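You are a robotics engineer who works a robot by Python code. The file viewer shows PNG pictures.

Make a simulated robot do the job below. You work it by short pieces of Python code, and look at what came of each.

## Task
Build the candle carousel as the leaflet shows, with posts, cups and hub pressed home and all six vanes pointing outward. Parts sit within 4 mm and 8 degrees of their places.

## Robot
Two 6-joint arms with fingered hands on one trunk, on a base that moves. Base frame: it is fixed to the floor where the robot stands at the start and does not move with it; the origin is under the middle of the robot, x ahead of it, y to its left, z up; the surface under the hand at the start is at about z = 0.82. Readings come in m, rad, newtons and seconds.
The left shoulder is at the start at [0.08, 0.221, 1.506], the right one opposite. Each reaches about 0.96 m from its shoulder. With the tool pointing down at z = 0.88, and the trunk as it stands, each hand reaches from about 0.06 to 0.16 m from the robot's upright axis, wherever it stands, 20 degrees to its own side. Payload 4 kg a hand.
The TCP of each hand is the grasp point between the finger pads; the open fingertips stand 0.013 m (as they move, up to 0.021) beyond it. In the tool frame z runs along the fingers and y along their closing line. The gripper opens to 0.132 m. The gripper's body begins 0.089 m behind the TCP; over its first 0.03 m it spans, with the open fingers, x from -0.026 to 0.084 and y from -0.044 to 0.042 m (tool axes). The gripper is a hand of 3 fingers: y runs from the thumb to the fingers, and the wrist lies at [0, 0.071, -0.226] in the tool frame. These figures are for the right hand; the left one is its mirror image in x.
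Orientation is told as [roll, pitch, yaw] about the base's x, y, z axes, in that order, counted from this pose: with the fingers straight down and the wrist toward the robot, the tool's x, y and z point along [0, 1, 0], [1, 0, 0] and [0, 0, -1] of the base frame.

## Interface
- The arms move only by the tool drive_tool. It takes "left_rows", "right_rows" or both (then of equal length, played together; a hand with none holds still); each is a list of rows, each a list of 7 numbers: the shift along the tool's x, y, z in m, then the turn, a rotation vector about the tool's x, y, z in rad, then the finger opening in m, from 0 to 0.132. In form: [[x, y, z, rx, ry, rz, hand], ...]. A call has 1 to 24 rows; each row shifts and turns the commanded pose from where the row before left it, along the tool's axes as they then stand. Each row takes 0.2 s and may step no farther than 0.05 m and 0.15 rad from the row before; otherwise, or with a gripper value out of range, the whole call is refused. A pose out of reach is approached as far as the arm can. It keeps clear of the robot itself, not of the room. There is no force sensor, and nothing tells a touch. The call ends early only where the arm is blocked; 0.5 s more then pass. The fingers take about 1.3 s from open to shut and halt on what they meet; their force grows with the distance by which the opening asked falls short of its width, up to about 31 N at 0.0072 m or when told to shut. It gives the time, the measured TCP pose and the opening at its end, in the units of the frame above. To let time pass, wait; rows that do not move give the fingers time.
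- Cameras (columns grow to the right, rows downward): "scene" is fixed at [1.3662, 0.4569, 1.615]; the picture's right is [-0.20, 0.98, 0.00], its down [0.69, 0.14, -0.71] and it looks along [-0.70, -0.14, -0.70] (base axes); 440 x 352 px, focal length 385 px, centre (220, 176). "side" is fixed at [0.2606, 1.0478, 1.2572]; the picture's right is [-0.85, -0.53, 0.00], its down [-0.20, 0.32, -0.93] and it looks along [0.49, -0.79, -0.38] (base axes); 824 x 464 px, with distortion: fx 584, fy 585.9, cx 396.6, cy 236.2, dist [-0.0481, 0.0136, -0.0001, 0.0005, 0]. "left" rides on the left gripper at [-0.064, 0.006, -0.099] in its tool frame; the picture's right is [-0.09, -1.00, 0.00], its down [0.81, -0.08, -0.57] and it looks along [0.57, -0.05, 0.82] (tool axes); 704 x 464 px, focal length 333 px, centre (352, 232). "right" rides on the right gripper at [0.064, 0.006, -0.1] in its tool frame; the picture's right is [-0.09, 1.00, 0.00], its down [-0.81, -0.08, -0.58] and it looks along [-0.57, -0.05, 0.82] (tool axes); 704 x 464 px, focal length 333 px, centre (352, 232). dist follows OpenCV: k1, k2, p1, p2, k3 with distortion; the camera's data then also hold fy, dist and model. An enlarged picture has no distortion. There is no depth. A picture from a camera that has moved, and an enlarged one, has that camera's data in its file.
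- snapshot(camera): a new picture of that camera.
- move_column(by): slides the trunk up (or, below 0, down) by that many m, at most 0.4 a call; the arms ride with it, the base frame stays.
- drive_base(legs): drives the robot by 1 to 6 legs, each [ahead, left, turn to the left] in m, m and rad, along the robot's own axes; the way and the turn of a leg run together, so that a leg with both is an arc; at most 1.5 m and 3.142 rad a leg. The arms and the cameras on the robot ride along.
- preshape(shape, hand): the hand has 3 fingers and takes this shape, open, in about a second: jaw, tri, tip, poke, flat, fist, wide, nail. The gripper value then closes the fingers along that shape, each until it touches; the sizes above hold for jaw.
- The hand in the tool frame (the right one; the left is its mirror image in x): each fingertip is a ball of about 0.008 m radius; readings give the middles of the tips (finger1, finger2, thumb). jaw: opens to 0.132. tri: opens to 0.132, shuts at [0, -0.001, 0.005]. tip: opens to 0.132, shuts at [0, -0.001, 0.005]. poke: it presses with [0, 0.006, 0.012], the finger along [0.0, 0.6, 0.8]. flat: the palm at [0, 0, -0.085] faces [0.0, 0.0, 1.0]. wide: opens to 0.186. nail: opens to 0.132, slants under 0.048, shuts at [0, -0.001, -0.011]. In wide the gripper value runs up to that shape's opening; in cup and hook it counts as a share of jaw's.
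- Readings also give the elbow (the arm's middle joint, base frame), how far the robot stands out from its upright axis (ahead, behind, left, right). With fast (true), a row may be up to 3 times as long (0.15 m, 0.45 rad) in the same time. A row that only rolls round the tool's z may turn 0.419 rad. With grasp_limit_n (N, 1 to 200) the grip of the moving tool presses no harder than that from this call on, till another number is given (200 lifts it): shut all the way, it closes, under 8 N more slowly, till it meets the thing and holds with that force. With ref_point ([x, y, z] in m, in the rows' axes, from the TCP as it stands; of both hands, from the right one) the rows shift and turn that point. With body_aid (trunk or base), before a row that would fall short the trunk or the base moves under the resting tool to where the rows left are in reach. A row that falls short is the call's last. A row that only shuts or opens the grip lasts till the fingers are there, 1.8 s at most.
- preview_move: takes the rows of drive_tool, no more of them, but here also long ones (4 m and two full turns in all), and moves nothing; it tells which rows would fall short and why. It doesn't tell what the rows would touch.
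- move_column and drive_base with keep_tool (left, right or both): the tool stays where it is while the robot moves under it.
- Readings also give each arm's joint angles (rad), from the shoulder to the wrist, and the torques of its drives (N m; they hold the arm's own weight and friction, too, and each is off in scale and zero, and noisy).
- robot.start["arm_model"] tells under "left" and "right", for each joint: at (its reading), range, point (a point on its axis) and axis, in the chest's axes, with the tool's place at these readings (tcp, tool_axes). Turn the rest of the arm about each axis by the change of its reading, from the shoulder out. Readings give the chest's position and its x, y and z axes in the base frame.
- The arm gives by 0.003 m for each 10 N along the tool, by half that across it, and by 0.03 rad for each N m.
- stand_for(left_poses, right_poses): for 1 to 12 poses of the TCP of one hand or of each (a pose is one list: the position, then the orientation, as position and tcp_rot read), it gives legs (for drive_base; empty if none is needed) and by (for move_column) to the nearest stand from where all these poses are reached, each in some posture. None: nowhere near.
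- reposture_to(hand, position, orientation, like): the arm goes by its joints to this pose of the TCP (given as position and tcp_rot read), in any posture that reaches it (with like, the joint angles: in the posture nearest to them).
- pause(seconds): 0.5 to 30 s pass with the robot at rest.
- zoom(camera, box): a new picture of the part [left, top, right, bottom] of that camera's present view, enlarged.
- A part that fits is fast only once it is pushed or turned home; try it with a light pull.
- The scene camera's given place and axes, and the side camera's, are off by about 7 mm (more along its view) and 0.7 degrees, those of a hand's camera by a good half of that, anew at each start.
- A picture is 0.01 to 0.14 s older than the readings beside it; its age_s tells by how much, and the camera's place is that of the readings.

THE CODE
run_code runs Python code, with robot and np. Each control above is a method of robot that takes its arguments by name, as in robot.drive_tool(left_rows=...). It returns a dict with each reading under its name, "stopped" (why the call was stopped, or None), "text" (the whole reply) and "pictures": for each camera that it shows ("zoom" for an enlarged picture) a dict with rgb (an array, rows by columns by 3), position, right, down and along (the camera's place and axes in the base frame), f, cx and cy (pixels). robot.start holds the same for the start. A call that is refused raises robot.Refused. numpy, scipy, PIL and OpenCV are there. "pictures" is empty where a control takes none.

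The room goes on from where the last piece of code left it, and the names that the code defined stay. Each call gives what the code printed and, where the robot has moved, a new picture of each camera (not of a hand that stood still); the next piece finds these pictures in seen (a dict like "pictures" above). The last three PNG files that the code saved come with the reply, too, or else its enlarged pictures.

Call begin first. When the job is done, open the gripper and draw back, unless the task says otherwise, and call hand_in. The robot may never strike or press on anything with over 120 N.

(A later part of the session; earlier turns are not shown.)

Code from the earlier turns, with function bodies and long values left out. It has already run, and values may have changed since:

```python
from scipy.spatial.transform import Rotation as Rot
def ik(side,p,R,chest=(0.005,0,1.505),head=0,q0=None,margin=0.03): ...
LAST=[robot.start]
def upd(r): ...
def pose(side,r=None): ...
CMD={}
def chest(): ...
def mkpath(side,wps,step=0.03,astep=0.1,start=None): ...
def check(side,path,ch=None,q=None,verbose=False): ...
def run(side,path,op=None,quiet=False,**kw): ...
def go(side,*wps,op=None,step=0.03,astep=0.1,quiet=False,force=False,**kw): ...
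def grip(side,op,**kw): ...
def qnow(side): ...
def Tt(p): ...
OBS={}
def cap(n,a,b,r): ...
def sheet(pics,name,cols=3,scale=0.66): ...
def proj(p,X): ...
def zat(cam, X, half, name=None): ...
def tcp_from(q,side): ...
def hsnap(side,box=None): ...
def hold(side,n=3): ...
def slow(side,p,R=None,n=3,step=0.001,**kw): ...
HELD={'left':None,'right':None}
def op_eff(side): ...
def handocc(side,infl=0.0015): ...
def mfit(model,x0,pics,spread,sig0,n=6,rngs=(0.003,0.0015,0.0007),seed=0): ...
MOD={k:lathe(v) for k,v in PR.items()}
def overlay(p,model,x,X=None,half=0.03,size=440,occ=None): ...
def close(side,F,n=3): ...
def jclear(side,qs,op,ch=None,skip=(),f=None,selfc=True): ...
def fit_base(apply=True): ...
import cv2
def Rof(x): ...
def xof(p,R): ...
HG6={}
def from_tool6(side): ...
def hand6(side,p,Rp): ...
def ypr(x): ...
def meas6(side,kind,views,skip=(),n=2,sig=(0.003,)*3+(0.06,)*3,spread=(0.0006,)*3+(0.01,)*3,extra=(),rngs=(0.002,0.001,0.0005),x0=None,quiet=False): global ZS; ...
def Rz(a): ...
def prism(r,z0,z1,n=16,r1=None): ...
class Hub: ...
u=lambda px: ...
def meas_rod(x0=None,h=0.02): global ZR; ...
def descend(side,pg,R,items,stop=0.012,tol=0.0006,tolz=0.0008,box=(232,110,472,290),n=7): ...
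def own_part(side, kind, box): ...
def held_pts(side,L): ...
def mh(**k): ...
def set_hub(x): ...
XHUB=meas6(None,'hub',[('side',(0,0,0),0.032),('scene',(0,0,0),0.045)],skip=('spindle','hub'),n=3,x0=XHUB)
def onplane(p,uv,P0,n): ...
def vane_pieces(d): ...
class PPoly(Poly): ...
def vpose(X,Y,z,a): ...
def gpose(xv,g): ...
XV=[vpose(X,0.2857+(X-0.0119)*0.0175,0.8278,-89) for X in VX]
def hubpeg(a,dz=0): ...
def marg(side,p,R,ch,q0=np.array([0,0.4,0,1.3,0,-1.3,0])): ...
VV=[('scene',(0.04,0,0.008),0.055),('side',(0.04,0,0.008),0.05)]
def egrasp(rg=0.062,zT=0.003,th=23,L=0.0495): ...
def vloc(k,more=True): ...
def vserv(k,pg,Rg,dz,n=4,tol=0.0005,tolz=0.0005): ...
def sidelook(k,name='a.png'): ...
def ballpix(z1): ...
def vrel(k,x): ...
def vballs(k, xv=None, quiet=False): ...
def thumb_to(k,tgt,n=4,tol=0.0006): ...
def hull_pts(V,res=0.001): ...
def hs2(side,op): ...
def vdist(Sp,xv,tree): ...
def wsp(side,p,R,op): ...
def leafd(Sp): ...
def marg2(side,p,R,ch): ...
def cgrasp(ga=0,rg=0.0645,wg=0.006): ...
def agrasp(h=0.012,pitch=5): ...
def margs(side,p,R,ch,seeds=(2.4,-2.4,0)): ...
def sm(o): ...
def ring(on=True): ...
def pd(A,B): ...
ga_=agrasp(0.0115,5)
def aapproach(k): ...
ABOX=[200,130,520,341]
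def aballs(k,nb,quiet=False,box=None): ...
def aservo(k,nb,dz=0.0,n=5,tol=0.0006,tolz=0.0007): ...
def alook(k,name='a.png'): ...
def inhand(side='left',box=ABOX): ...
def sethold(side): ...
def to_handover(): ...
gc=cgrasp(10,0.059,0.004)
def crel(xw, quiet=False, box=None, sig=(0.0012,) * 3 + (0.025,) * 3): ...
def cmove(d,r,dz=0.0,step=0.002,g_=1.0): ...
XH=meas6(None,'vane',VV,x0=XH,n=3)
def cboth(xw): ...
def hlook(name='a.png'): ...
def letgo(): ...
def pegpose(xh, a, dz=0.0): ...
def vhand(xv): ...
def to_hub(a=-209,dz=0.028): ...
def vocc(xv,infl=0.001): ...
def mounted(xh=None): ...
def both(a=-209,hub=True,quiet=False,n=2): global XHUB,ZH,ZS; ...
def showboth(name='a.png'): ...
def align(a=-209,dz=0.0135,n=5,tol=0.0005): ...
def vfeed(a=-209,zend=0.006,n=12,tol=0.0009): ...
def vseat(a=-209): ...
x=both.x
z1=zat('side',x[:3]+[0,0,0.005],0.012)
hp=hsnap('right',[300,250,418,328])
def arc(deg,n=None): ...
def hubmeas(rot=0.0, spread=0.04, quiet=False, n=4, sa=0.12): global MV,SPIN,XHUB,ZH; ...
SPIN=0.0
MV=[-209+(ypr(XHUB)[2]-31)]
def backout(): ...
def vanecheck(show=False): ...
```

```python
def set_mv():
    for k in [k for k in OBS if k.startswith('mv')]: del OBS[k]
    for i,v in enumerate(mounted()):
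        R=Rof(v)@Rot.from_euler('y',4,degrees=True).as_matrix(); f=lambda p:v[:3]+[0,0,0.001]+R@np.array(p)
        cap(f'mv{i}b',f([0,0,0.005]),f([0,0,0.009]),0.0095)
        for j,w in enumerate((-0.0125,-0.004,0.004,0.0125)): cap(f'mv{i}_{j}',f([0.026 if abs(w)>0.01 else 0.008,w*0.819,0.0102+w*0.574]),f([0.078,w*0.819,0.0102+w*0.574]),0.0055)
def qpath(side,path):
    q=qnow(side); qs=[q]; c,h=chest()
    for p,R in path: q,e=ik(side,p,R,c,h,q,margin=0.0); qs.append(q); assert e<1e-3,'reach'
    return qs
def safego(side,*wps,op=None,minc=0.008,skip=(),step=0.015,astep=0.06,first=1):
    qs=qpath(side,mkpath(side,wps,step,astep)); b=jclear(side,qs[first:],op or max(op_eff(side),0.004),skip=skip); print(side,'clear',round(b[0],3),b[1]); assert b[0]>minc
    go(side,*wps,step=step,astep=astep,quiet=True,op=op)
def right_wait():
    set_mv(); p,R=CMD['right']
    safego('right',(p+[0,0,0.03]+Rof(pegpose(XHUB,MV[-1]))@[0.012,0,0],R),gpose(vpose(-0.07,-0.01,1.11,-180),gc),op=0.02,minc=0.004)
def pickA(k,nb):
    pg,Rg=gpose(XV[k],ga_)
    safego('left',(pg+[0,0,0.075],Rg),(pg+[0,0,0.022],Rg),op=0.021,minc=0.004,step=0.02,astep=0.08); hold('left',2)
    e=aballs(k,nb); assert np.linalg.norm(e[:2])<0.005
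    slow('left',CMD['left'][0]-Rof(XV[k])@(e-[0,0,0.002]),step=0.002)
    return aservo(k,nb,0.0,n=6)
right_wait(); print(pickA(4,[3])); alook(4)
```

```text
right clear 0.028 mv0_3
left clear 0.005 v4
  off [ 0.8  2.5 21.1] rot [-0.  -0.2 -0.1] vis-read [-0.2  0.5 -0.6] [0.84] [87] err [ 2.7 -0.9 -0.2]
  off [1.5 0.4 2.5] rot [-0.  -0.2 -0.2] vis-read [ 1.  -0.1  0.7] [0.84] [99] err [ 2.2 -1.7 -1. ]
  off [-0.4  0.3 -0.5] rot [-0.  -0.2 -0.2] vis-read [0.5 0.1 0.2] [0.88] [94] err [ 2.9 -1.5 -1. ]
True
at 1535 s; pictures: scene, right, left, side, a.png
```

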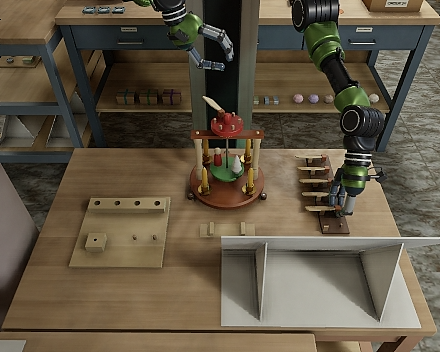

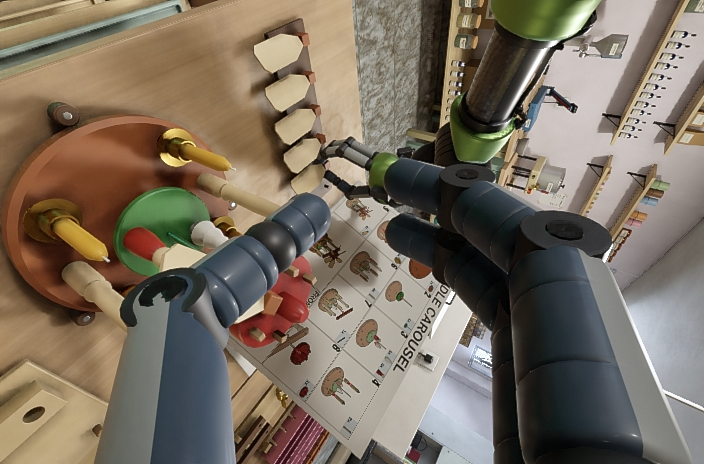

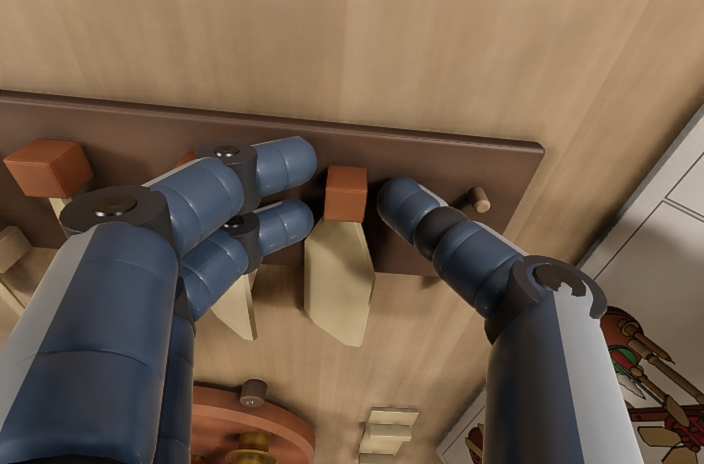

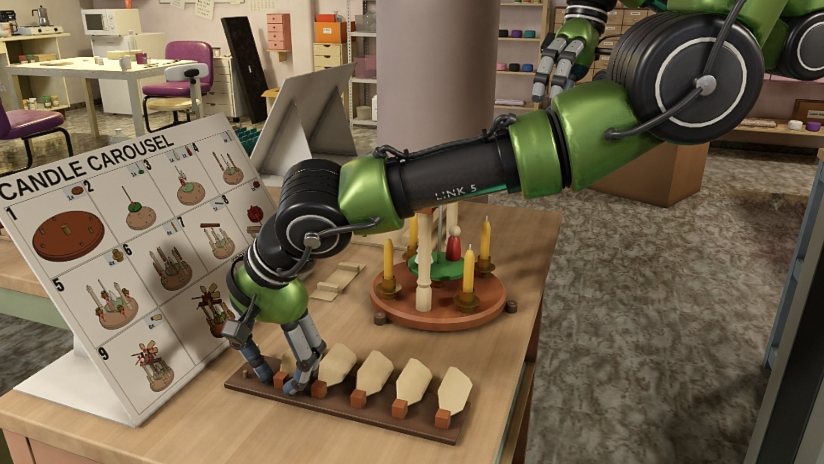

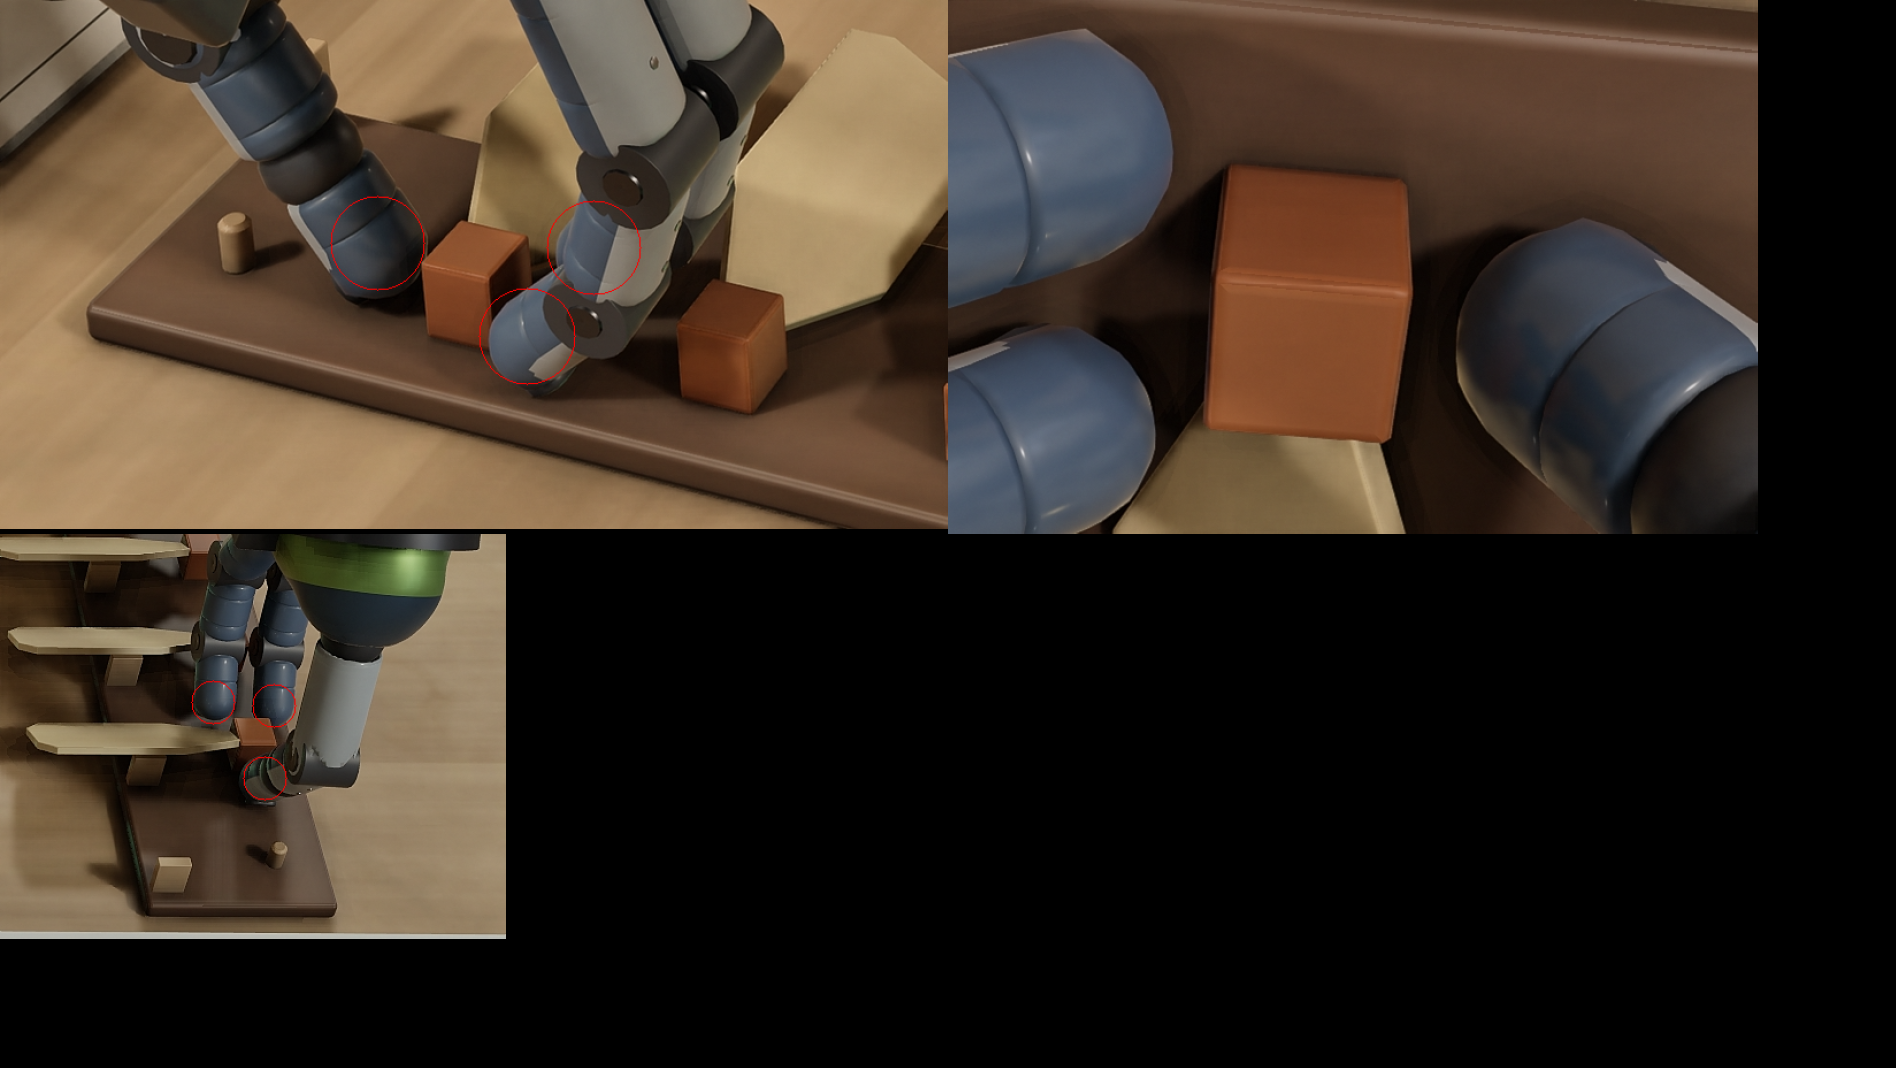

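```python
G0=np.array([0.0,0.001,0.0153])
def inhandL():
    HG6['left']=(G0.copy(),HG6['left'][1]); return inhand()
def liftA(k):
    close('left',4); HG6['left']=(-ga_[1].T@ga_[0],ga_[1].T); inhandL()
    assert 0.009<LAST[0]['left_opening']<0.0125
    for d in (0.004,0.004,0.005):
        slow('left',CMD['left'][0]+[0,0,d],step=0.001); g_=inhandL()
    upd(robot.pause(seconds=2)); g_=inhandL(); sethold('left'); OBS.pop(f'v{k}',None)
    return np.degrees(Rot.from_matrix(g_[1].T@ga_[1].T).as_rotvec())
r=liftA(4); alook(4)
```

```text
closed 0.0101 [[-0.0119, 0.012, 0.0053], [0.0116, 0.0141, 0.0053], [0.0008, -0.0124, 0.0038]]
   in hand [ 0.5  1.1 15.6] z axis [ 0.081  0.038 -0.996] [0.9] [60]
   tool in vane: d [-1.3  1.2 -0.5] rot [-2.1  0.4 -2. ] 0.0101
   in hand [ 0.1 -0.1 16.7] z axis [ 0.089  0.096 -0.991] [0.82] [57]
   tool in vane: d [-1.1  1.   0.6] rot [-5.5 -0.  -2.2] 0.0098
   in hand [-0.9  1.1 15.9] z axis [ 0.046  0.066 -0.997] [0.63] [52]
   tool in vane: d [ 0.6  1.6 -0.2] rot [-3.7  2.4 -2.8] 0.0094
   in hand [-0.1  2.1 14.6] z axis [ 0.048  0.014 -0.999] [0.7] [30]
   tool in vane: d [ 0.   1.9 -1.4] rot [-0.7  2.3 -6.3] 0.0095
   in hand [ 0.5  1.1 15.2] z axis [ 0.076 -0.025 -0.997] [0.8] [15]
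   tool in vane: d [-1.2  0.4 -0.8] rot [ 1.5  0.6 -7.8] 0.0099
at 1543 s; pictures: scene, left, side, a.png
```

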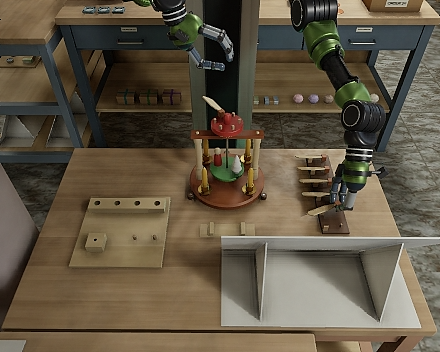

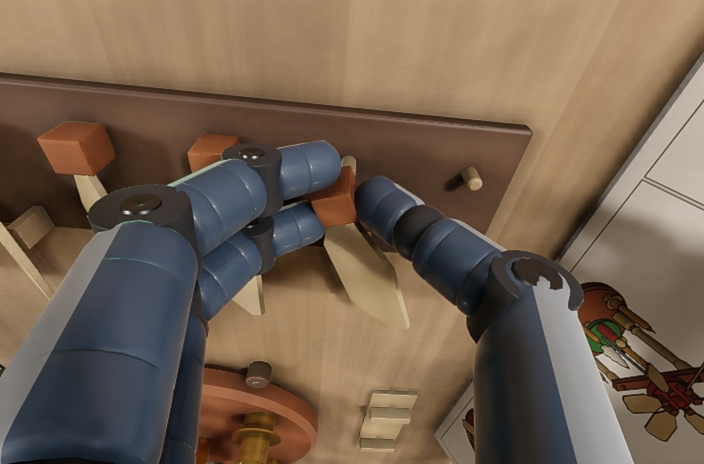

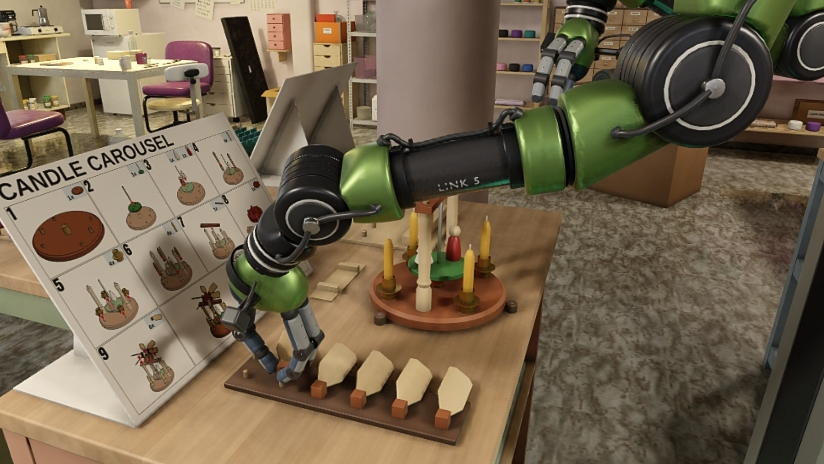

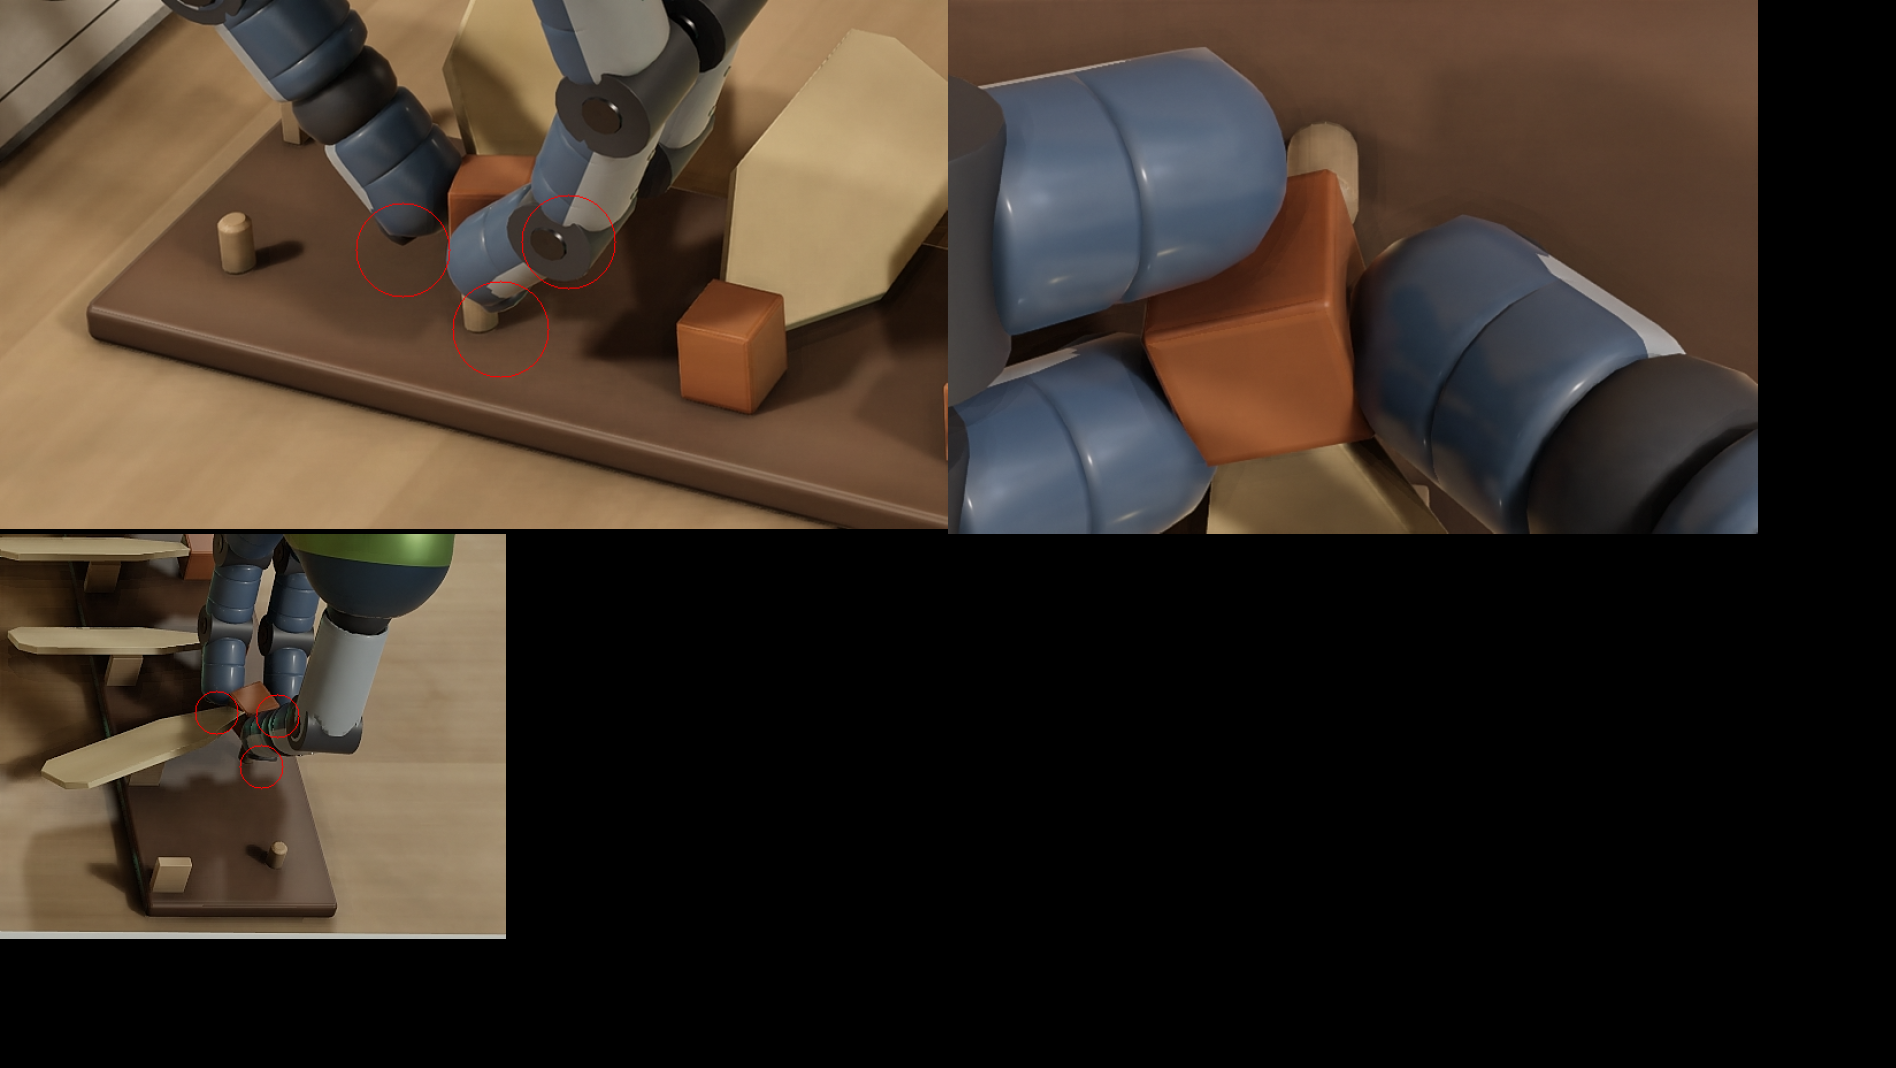

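```python
def inhand_wide(yaws=(0,8,16,24,32,40),views=True):
    hp=hsnap('left',ABOX); P,R=tcp_from(hp,'left'); best=None
    for yw in yaws:
        for rl in (0,6):
            Rg_=ga_[1].T@Rot.from_euler('ZX',[yw,rl],degrees=True).as_matrix(); x0=xof(P+R@G0,R@Rg_)
            try: x,info=mfit(MOD['vane'],x0,[hp],np.r_[[0.0005]*3,[0.02]*3],[0.0015]*3+[0.08]*3,n=2,rngs=(0.004,0.002,0.001,0.0005))
            except Exception: continue
            if best is None or info['score']>best[1]['score']: best=(x,info)
    x,info=best; g_=(R.T@(x[:3]-P),R.T@Rof(x)); HG6['left']=g_; Rt=g_[1].T; pt=-Rt@g_[0]
    ft=np.array(LAST[0]['left_fingertips']); B=(ft-g_[0])@g_[1]
    r=np.degrees(Rot.from_matrix(Rt@ga_[1].T).as_rotvec())
    print('   tool in vane: rot',r.round(1),'balls',(B*1000).round(1).tolist(),info['inl'],info['n'],info['score'],LAST[0]['left_opening']); inhand_wide.pic=hp; inhand_wide.x=x
    return r
r=inhand_wide()
for i in range(2): upd(robot.pause(seconds=3)); r=inhand_wide((-r[2]-3,-r[2]+3))
x=inhand_wide.x; sheet([overlay(inhand_wide.pic,MOD['vane'],x,x[:3]+Rof(x)@[0.02,0,0.01],0.05,900)],'a.png',cols=1,scale=1)
```

```text
tool in vane: rot [ -1.   -6.  -20.3] balls [[-16.5, -0.5, 9.6], [4.9, -12.8, 13.2], [2.7, 16.0, 12.3]] [0.84] [75] 65.8 0.0099
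   tool in vane: rot [ -0.6  -5.7 -20.2] balls [[-14.9, -0.3, 8.9], [4.4, -11.9, 13.1], [2.8, 15.6, 12.0]] [0.82] [72] 63.7 0.0102
   tool in vane: rot [ -0.6  -5.7 -20.2] balls [[-14.9, -0.3, 8.8], [4.4, -11.9, 13.1], [2.8, 15.5, 11.9]] [0.83] [72] 63.4 0.0102
at 1549 s; pictures: scene, side, a.png
```

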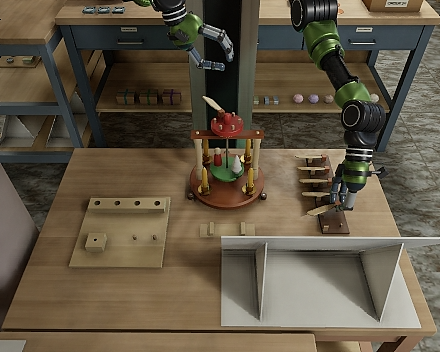

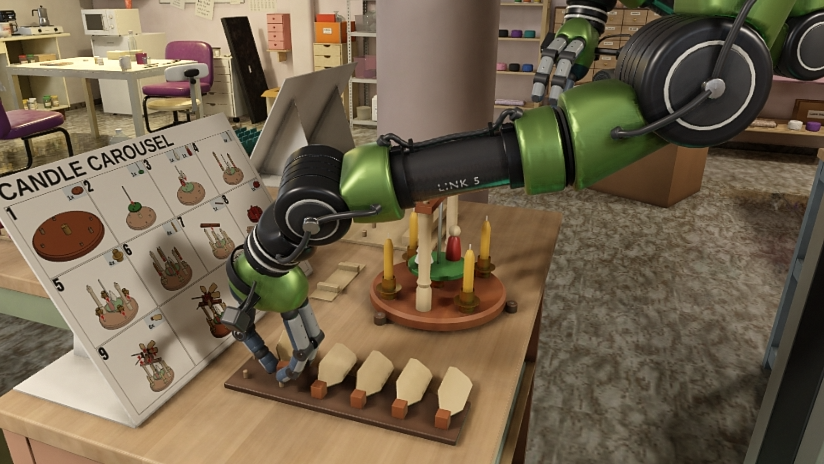

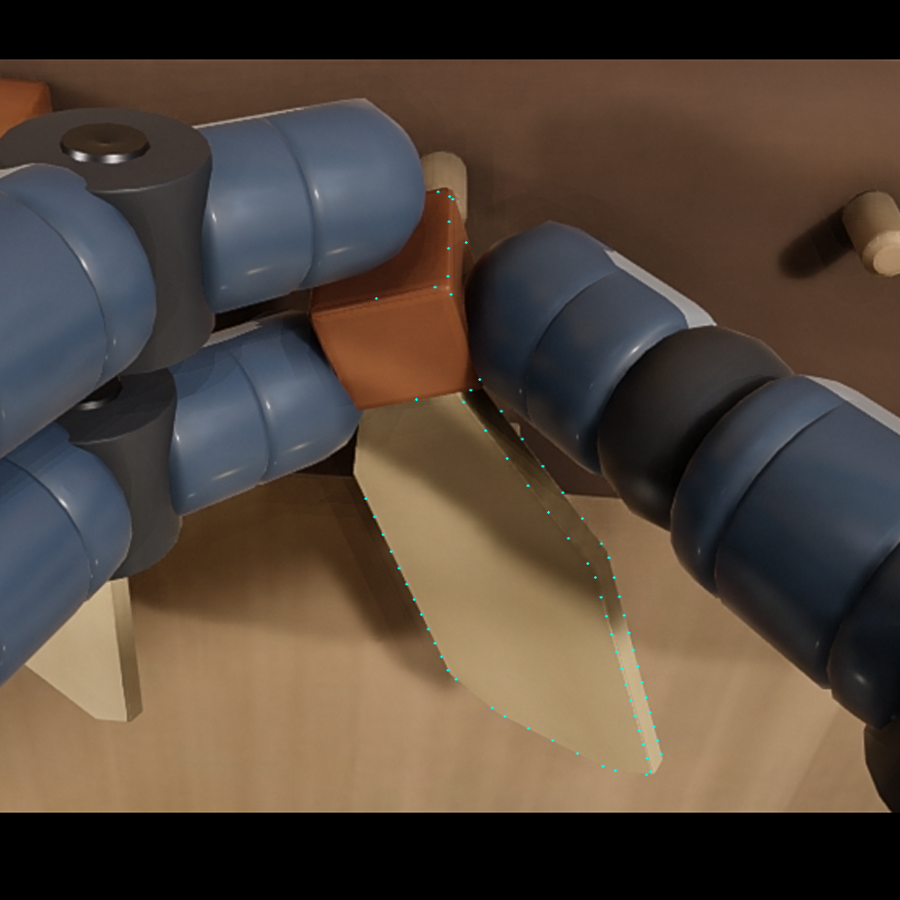

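```python
XHO=vpose(-0.015,0.35,0.98,-133)
def to_handover(r):
    global XH
    sethold('left'); p,R=CMD['left']; pl,Rl=hand6('left',XHO[:3],Rof(XHO))
    safego('left',(p+[0,0,0.045],R),(pl,Rl),step=0.012,astep=0.05,first=4); hold('left',2)
    r=inhand_wide((-r[2]-3,-r[2]+3,-r[2]+9))
    XH=meas6(None,'vane',VV,x0=from_tool6('left'),n=4); xh=from_tool6('left'); Rv=Rof(XH)
    print('   hand cam vs fixed',(Rv.T@(xh[:3]-XH[:3])*1000).round(1),np.degrees(Rot.from_matrix(Rv.T@Rof(xh)).as_rotvec()).round(1))
    return r
def right_in():
    pr,Rr=gpose(XH,gc)
    safego('right',gpose(vpose(-0.05,0.16,1.11,-160),gc),(pr-0.06*Rr[:,2]+[0,0,0.02],Rr),(pr-0.035*Rr[:,2],Rr),op=0.02,minc=0.012,step=0.02,astep=0.08); hold('right',2)
    return cboth(XH)
r=to_handover(r); d,rr=right_in()
```

```text
left clear 0.041 v3
   tool in vane: rot [  0.2  -6.4 -20.9] balls [[-15.6, -0.0, 9.2], [3.5, -11.9, 13.6], [2.3, 15.6, 12.7]] [0.91] [74] 68.4 0.01
   vane [-0.0131  0.3495  0.9782] rot [   1.14    1.47 -132.39] [0.84, 0.67] [43, 66]
   hand cam vs fixed [ 1.6 -0.2 -1.1] [ 0.  -0.5 -0.2]
right clear 0.029 other arm
  cam [  0.8   3.2 -33.8] [ 0.2 -0.4  0.2] world [  1.2   3.  -35.5] [ 0.  -0.1  0.1] 0.0192
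at 1561 s; pictures: scene, right, left, side, 2928_zoom.png, 2929_zoom.png, 2932_zoom.png
```

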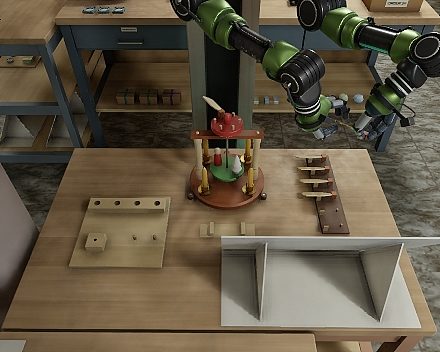

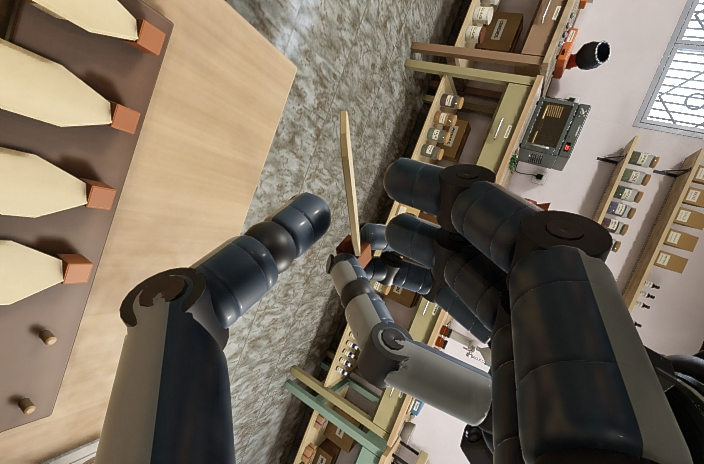

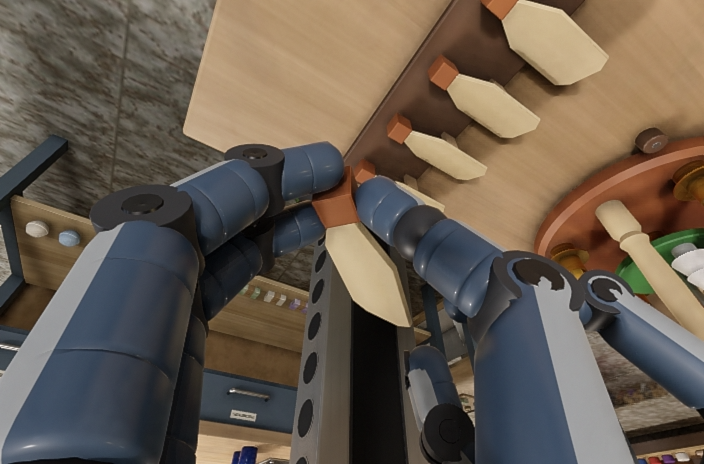

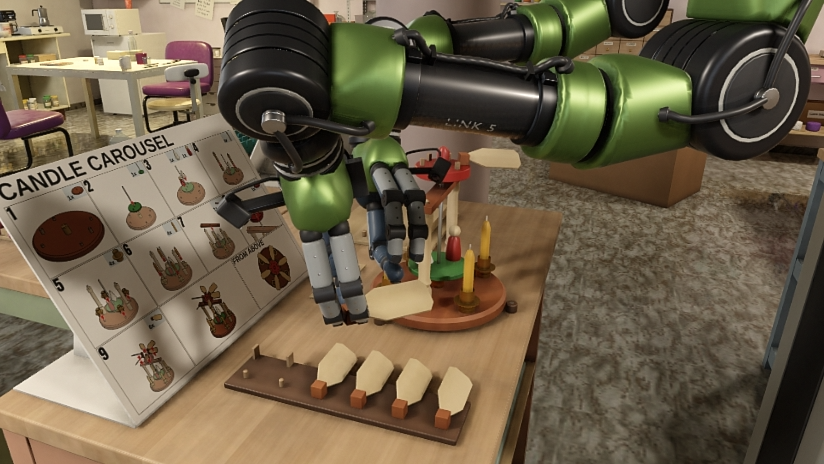

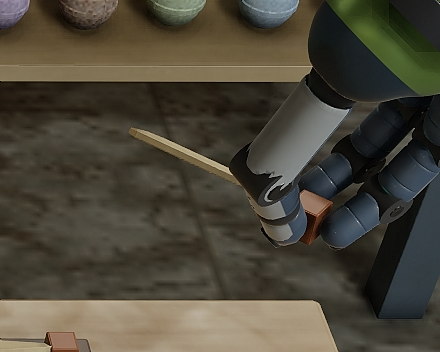

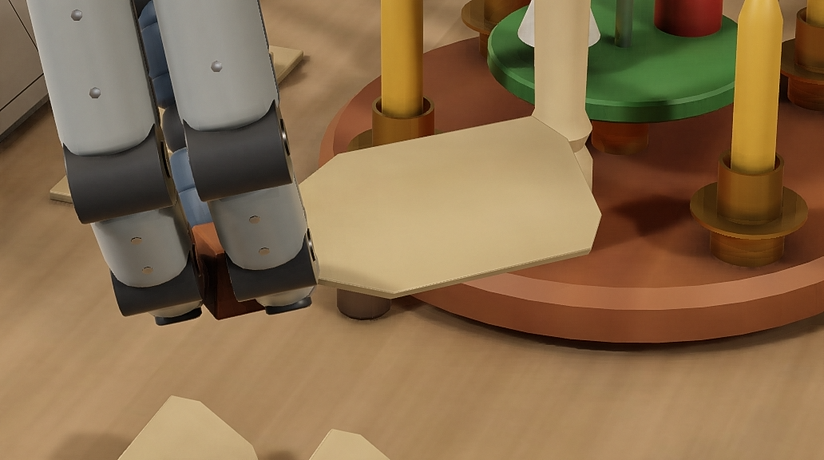

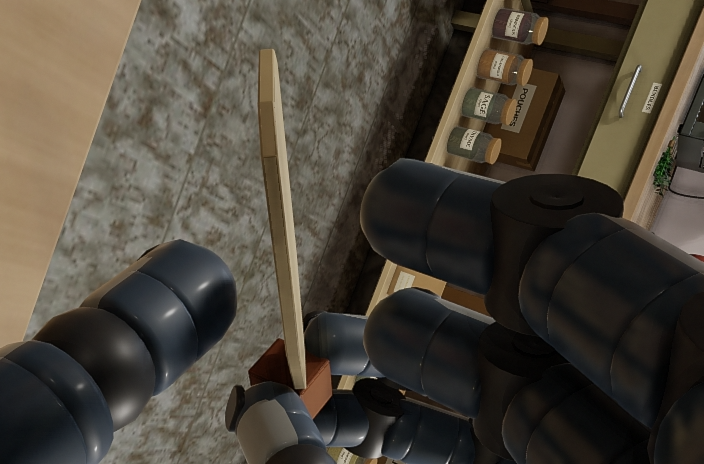

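```python
def take(d,r):
    cmove(d,r,-0.018,step=0.004); d,r=cboth(XH); assert abs(d[1])<0.004
    cmove(d,r*0.7,0.0,step=0.002)
    for i in range(4):
        d,r=cboth(XH)
        if abs(d[1])<0.0006 and np.abs(d).max()<0.002: break
        if i<3: cmove(d,r*0.4,0.0,step=0.001,g_=0.7)
    assert abs(d[1])<0.0012 and np.abs(d).max()<0.003
    grip('right',0.010,quiet=True); hold('right',2)
    close('right',8); d,r=cboth(XH); assert 0.0005<LAST[0]['right_opening']<0.003
take(d,rr); hlook()
```

```text
cam [ -2.5  -0.2 -16.3] [0.2 0.5 0.1] world [ -1.4  -0.5 -17.1] [0.  0.  0.1] 0.0192
  cam [-0.8 -0.1  0.8] [0.2 0.1 0.1] world [-0.9 -0.2  0.7] [ 0.  -0.1  0.1] 0.0192
closed 0.0 [[0.0121, 0.008, 0.0044], [-0.0121, 0.0066, 0.0062], [0.0, -0.0079, 0.0041]]
  cam [-1.1 -0.3  3. ] [-1.6 -1.1 -0.2] world [-0.8 -0.3  0.6] [-0.6  0.4 -0.3] 0.0
Traceback (most recent call last):
  File "code254", line 11, in <module>
    take(d,rr); hlook()
    ~~~~^^^^^^
  File "code254", line 10, in take
    close('right',8); d,r=cboth(XH); assert 0.0005<LAST[0]['right_opening']<0.003
                                            ^^^^^^^^^^^^^^^^^^^^^^^^^^^^^^^^^^^^^
AssertionError
at 1568 s; pictures: scene, right, side, 2935_zoom.png, 2937_zoom.png, 2942_zoom.png
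```

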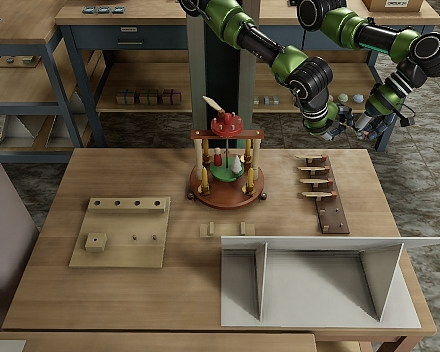

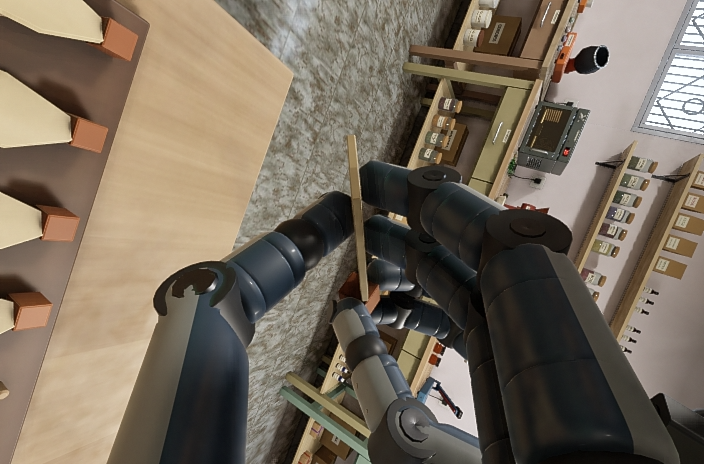

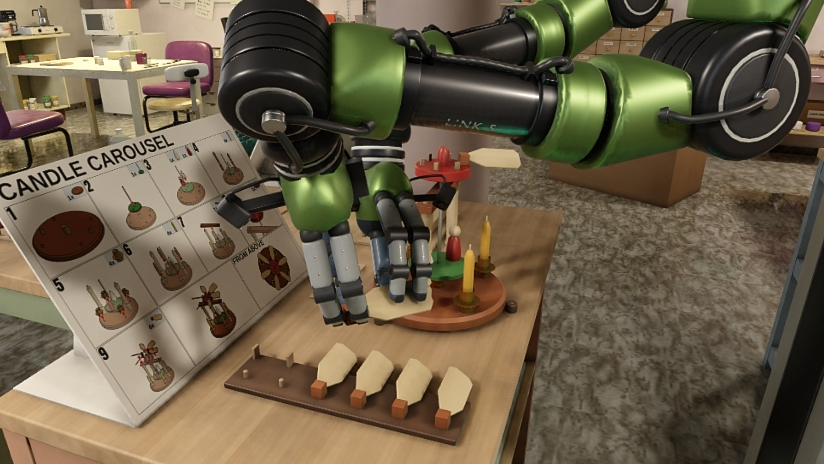

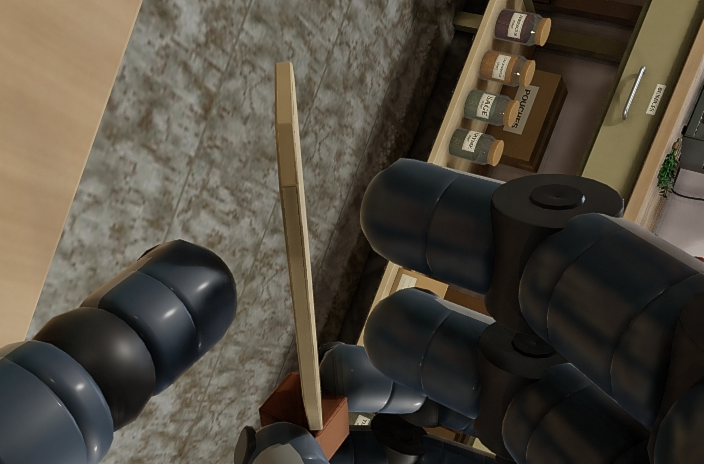

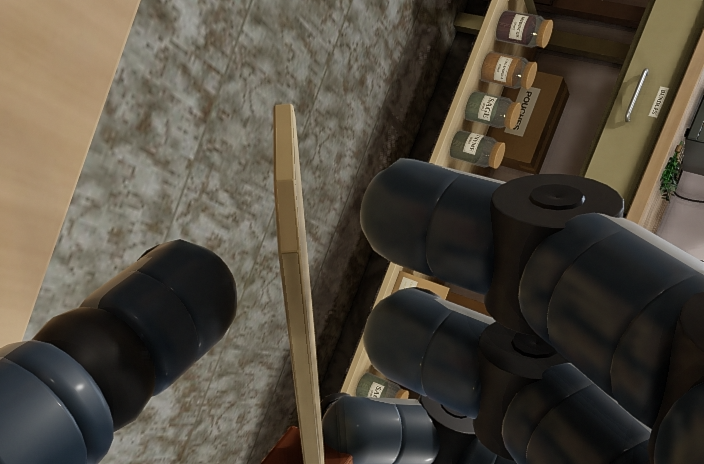

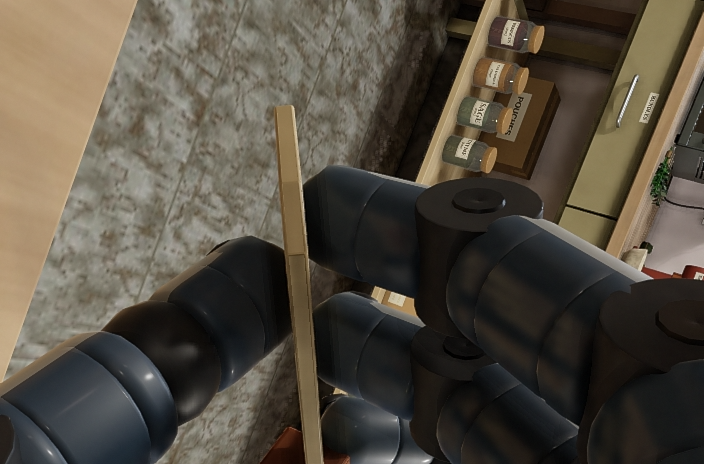

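```python
def after_take():
    letgo()
    x=meas6('right','vane',[('scene',(0.03,0,0.008),0.05),('side',(0.035,0,0.008),0.045)],n=4,extra=[hsnap('right',[230,110,530,330])]); sethold('right')
    Rv=Rof(XH); dd=(Rv.T@(x[:3]-XH[:3])*1000); print('  moved',dd.round(1),np.degrees(Rot.from_matrix(Rv.T@Rof(x)).as_rotvec()).round(1)); assert np.linalg.norm(dd)<4
def to_hub(a=-209,dz=0.024):
    set_mv(); x=from_tool6('right'); Rv=Rof(x); xt=pegpose(XHUB,a,dz)
    wps=[vhand(xof(x[:3]+Rv@[0.02,0.01,0.0],Rv)),vhand(vpose(-0.04,0.25,1.07,-150)),vhand(vpose(-0.04,0.12,1.10,-180)),vhand(pegpose(XHUB,a,0.06)),vhand(xt)]
    safego('right',*wps,minc=0.004); hold('right',2)
after_take(); to_hub(); both(n=3); showboth()
```

```text
vane [-0.0113  0.3476  0.9767] rot [   1.67   -3.75 -133.21] hand [-55.6 -11.6  22. ] err [-1.2  2.2  1.7] 0.0 [0.53, 0.87, 0.67] [60, 85, 61]
  moved [ 0.2  2.7 -1.5] [ 4.  -1.3 -0.8]
right clear 0.008 hubp2
  hub [ 0.0054 -0.0058  1.0348] [ 0.55 -0.68 29.02] [0.66, 0.58] | vane off [ 2.1  1.  24.3] [-0.4 -0.1 -0.3] [0.57, 0.73] [53, 85] hand [-55.1 -12.1  21.2] err [-1.6  0.2  0.2]
at 1582 s; pictures: scene, right, left, side, a.png
```

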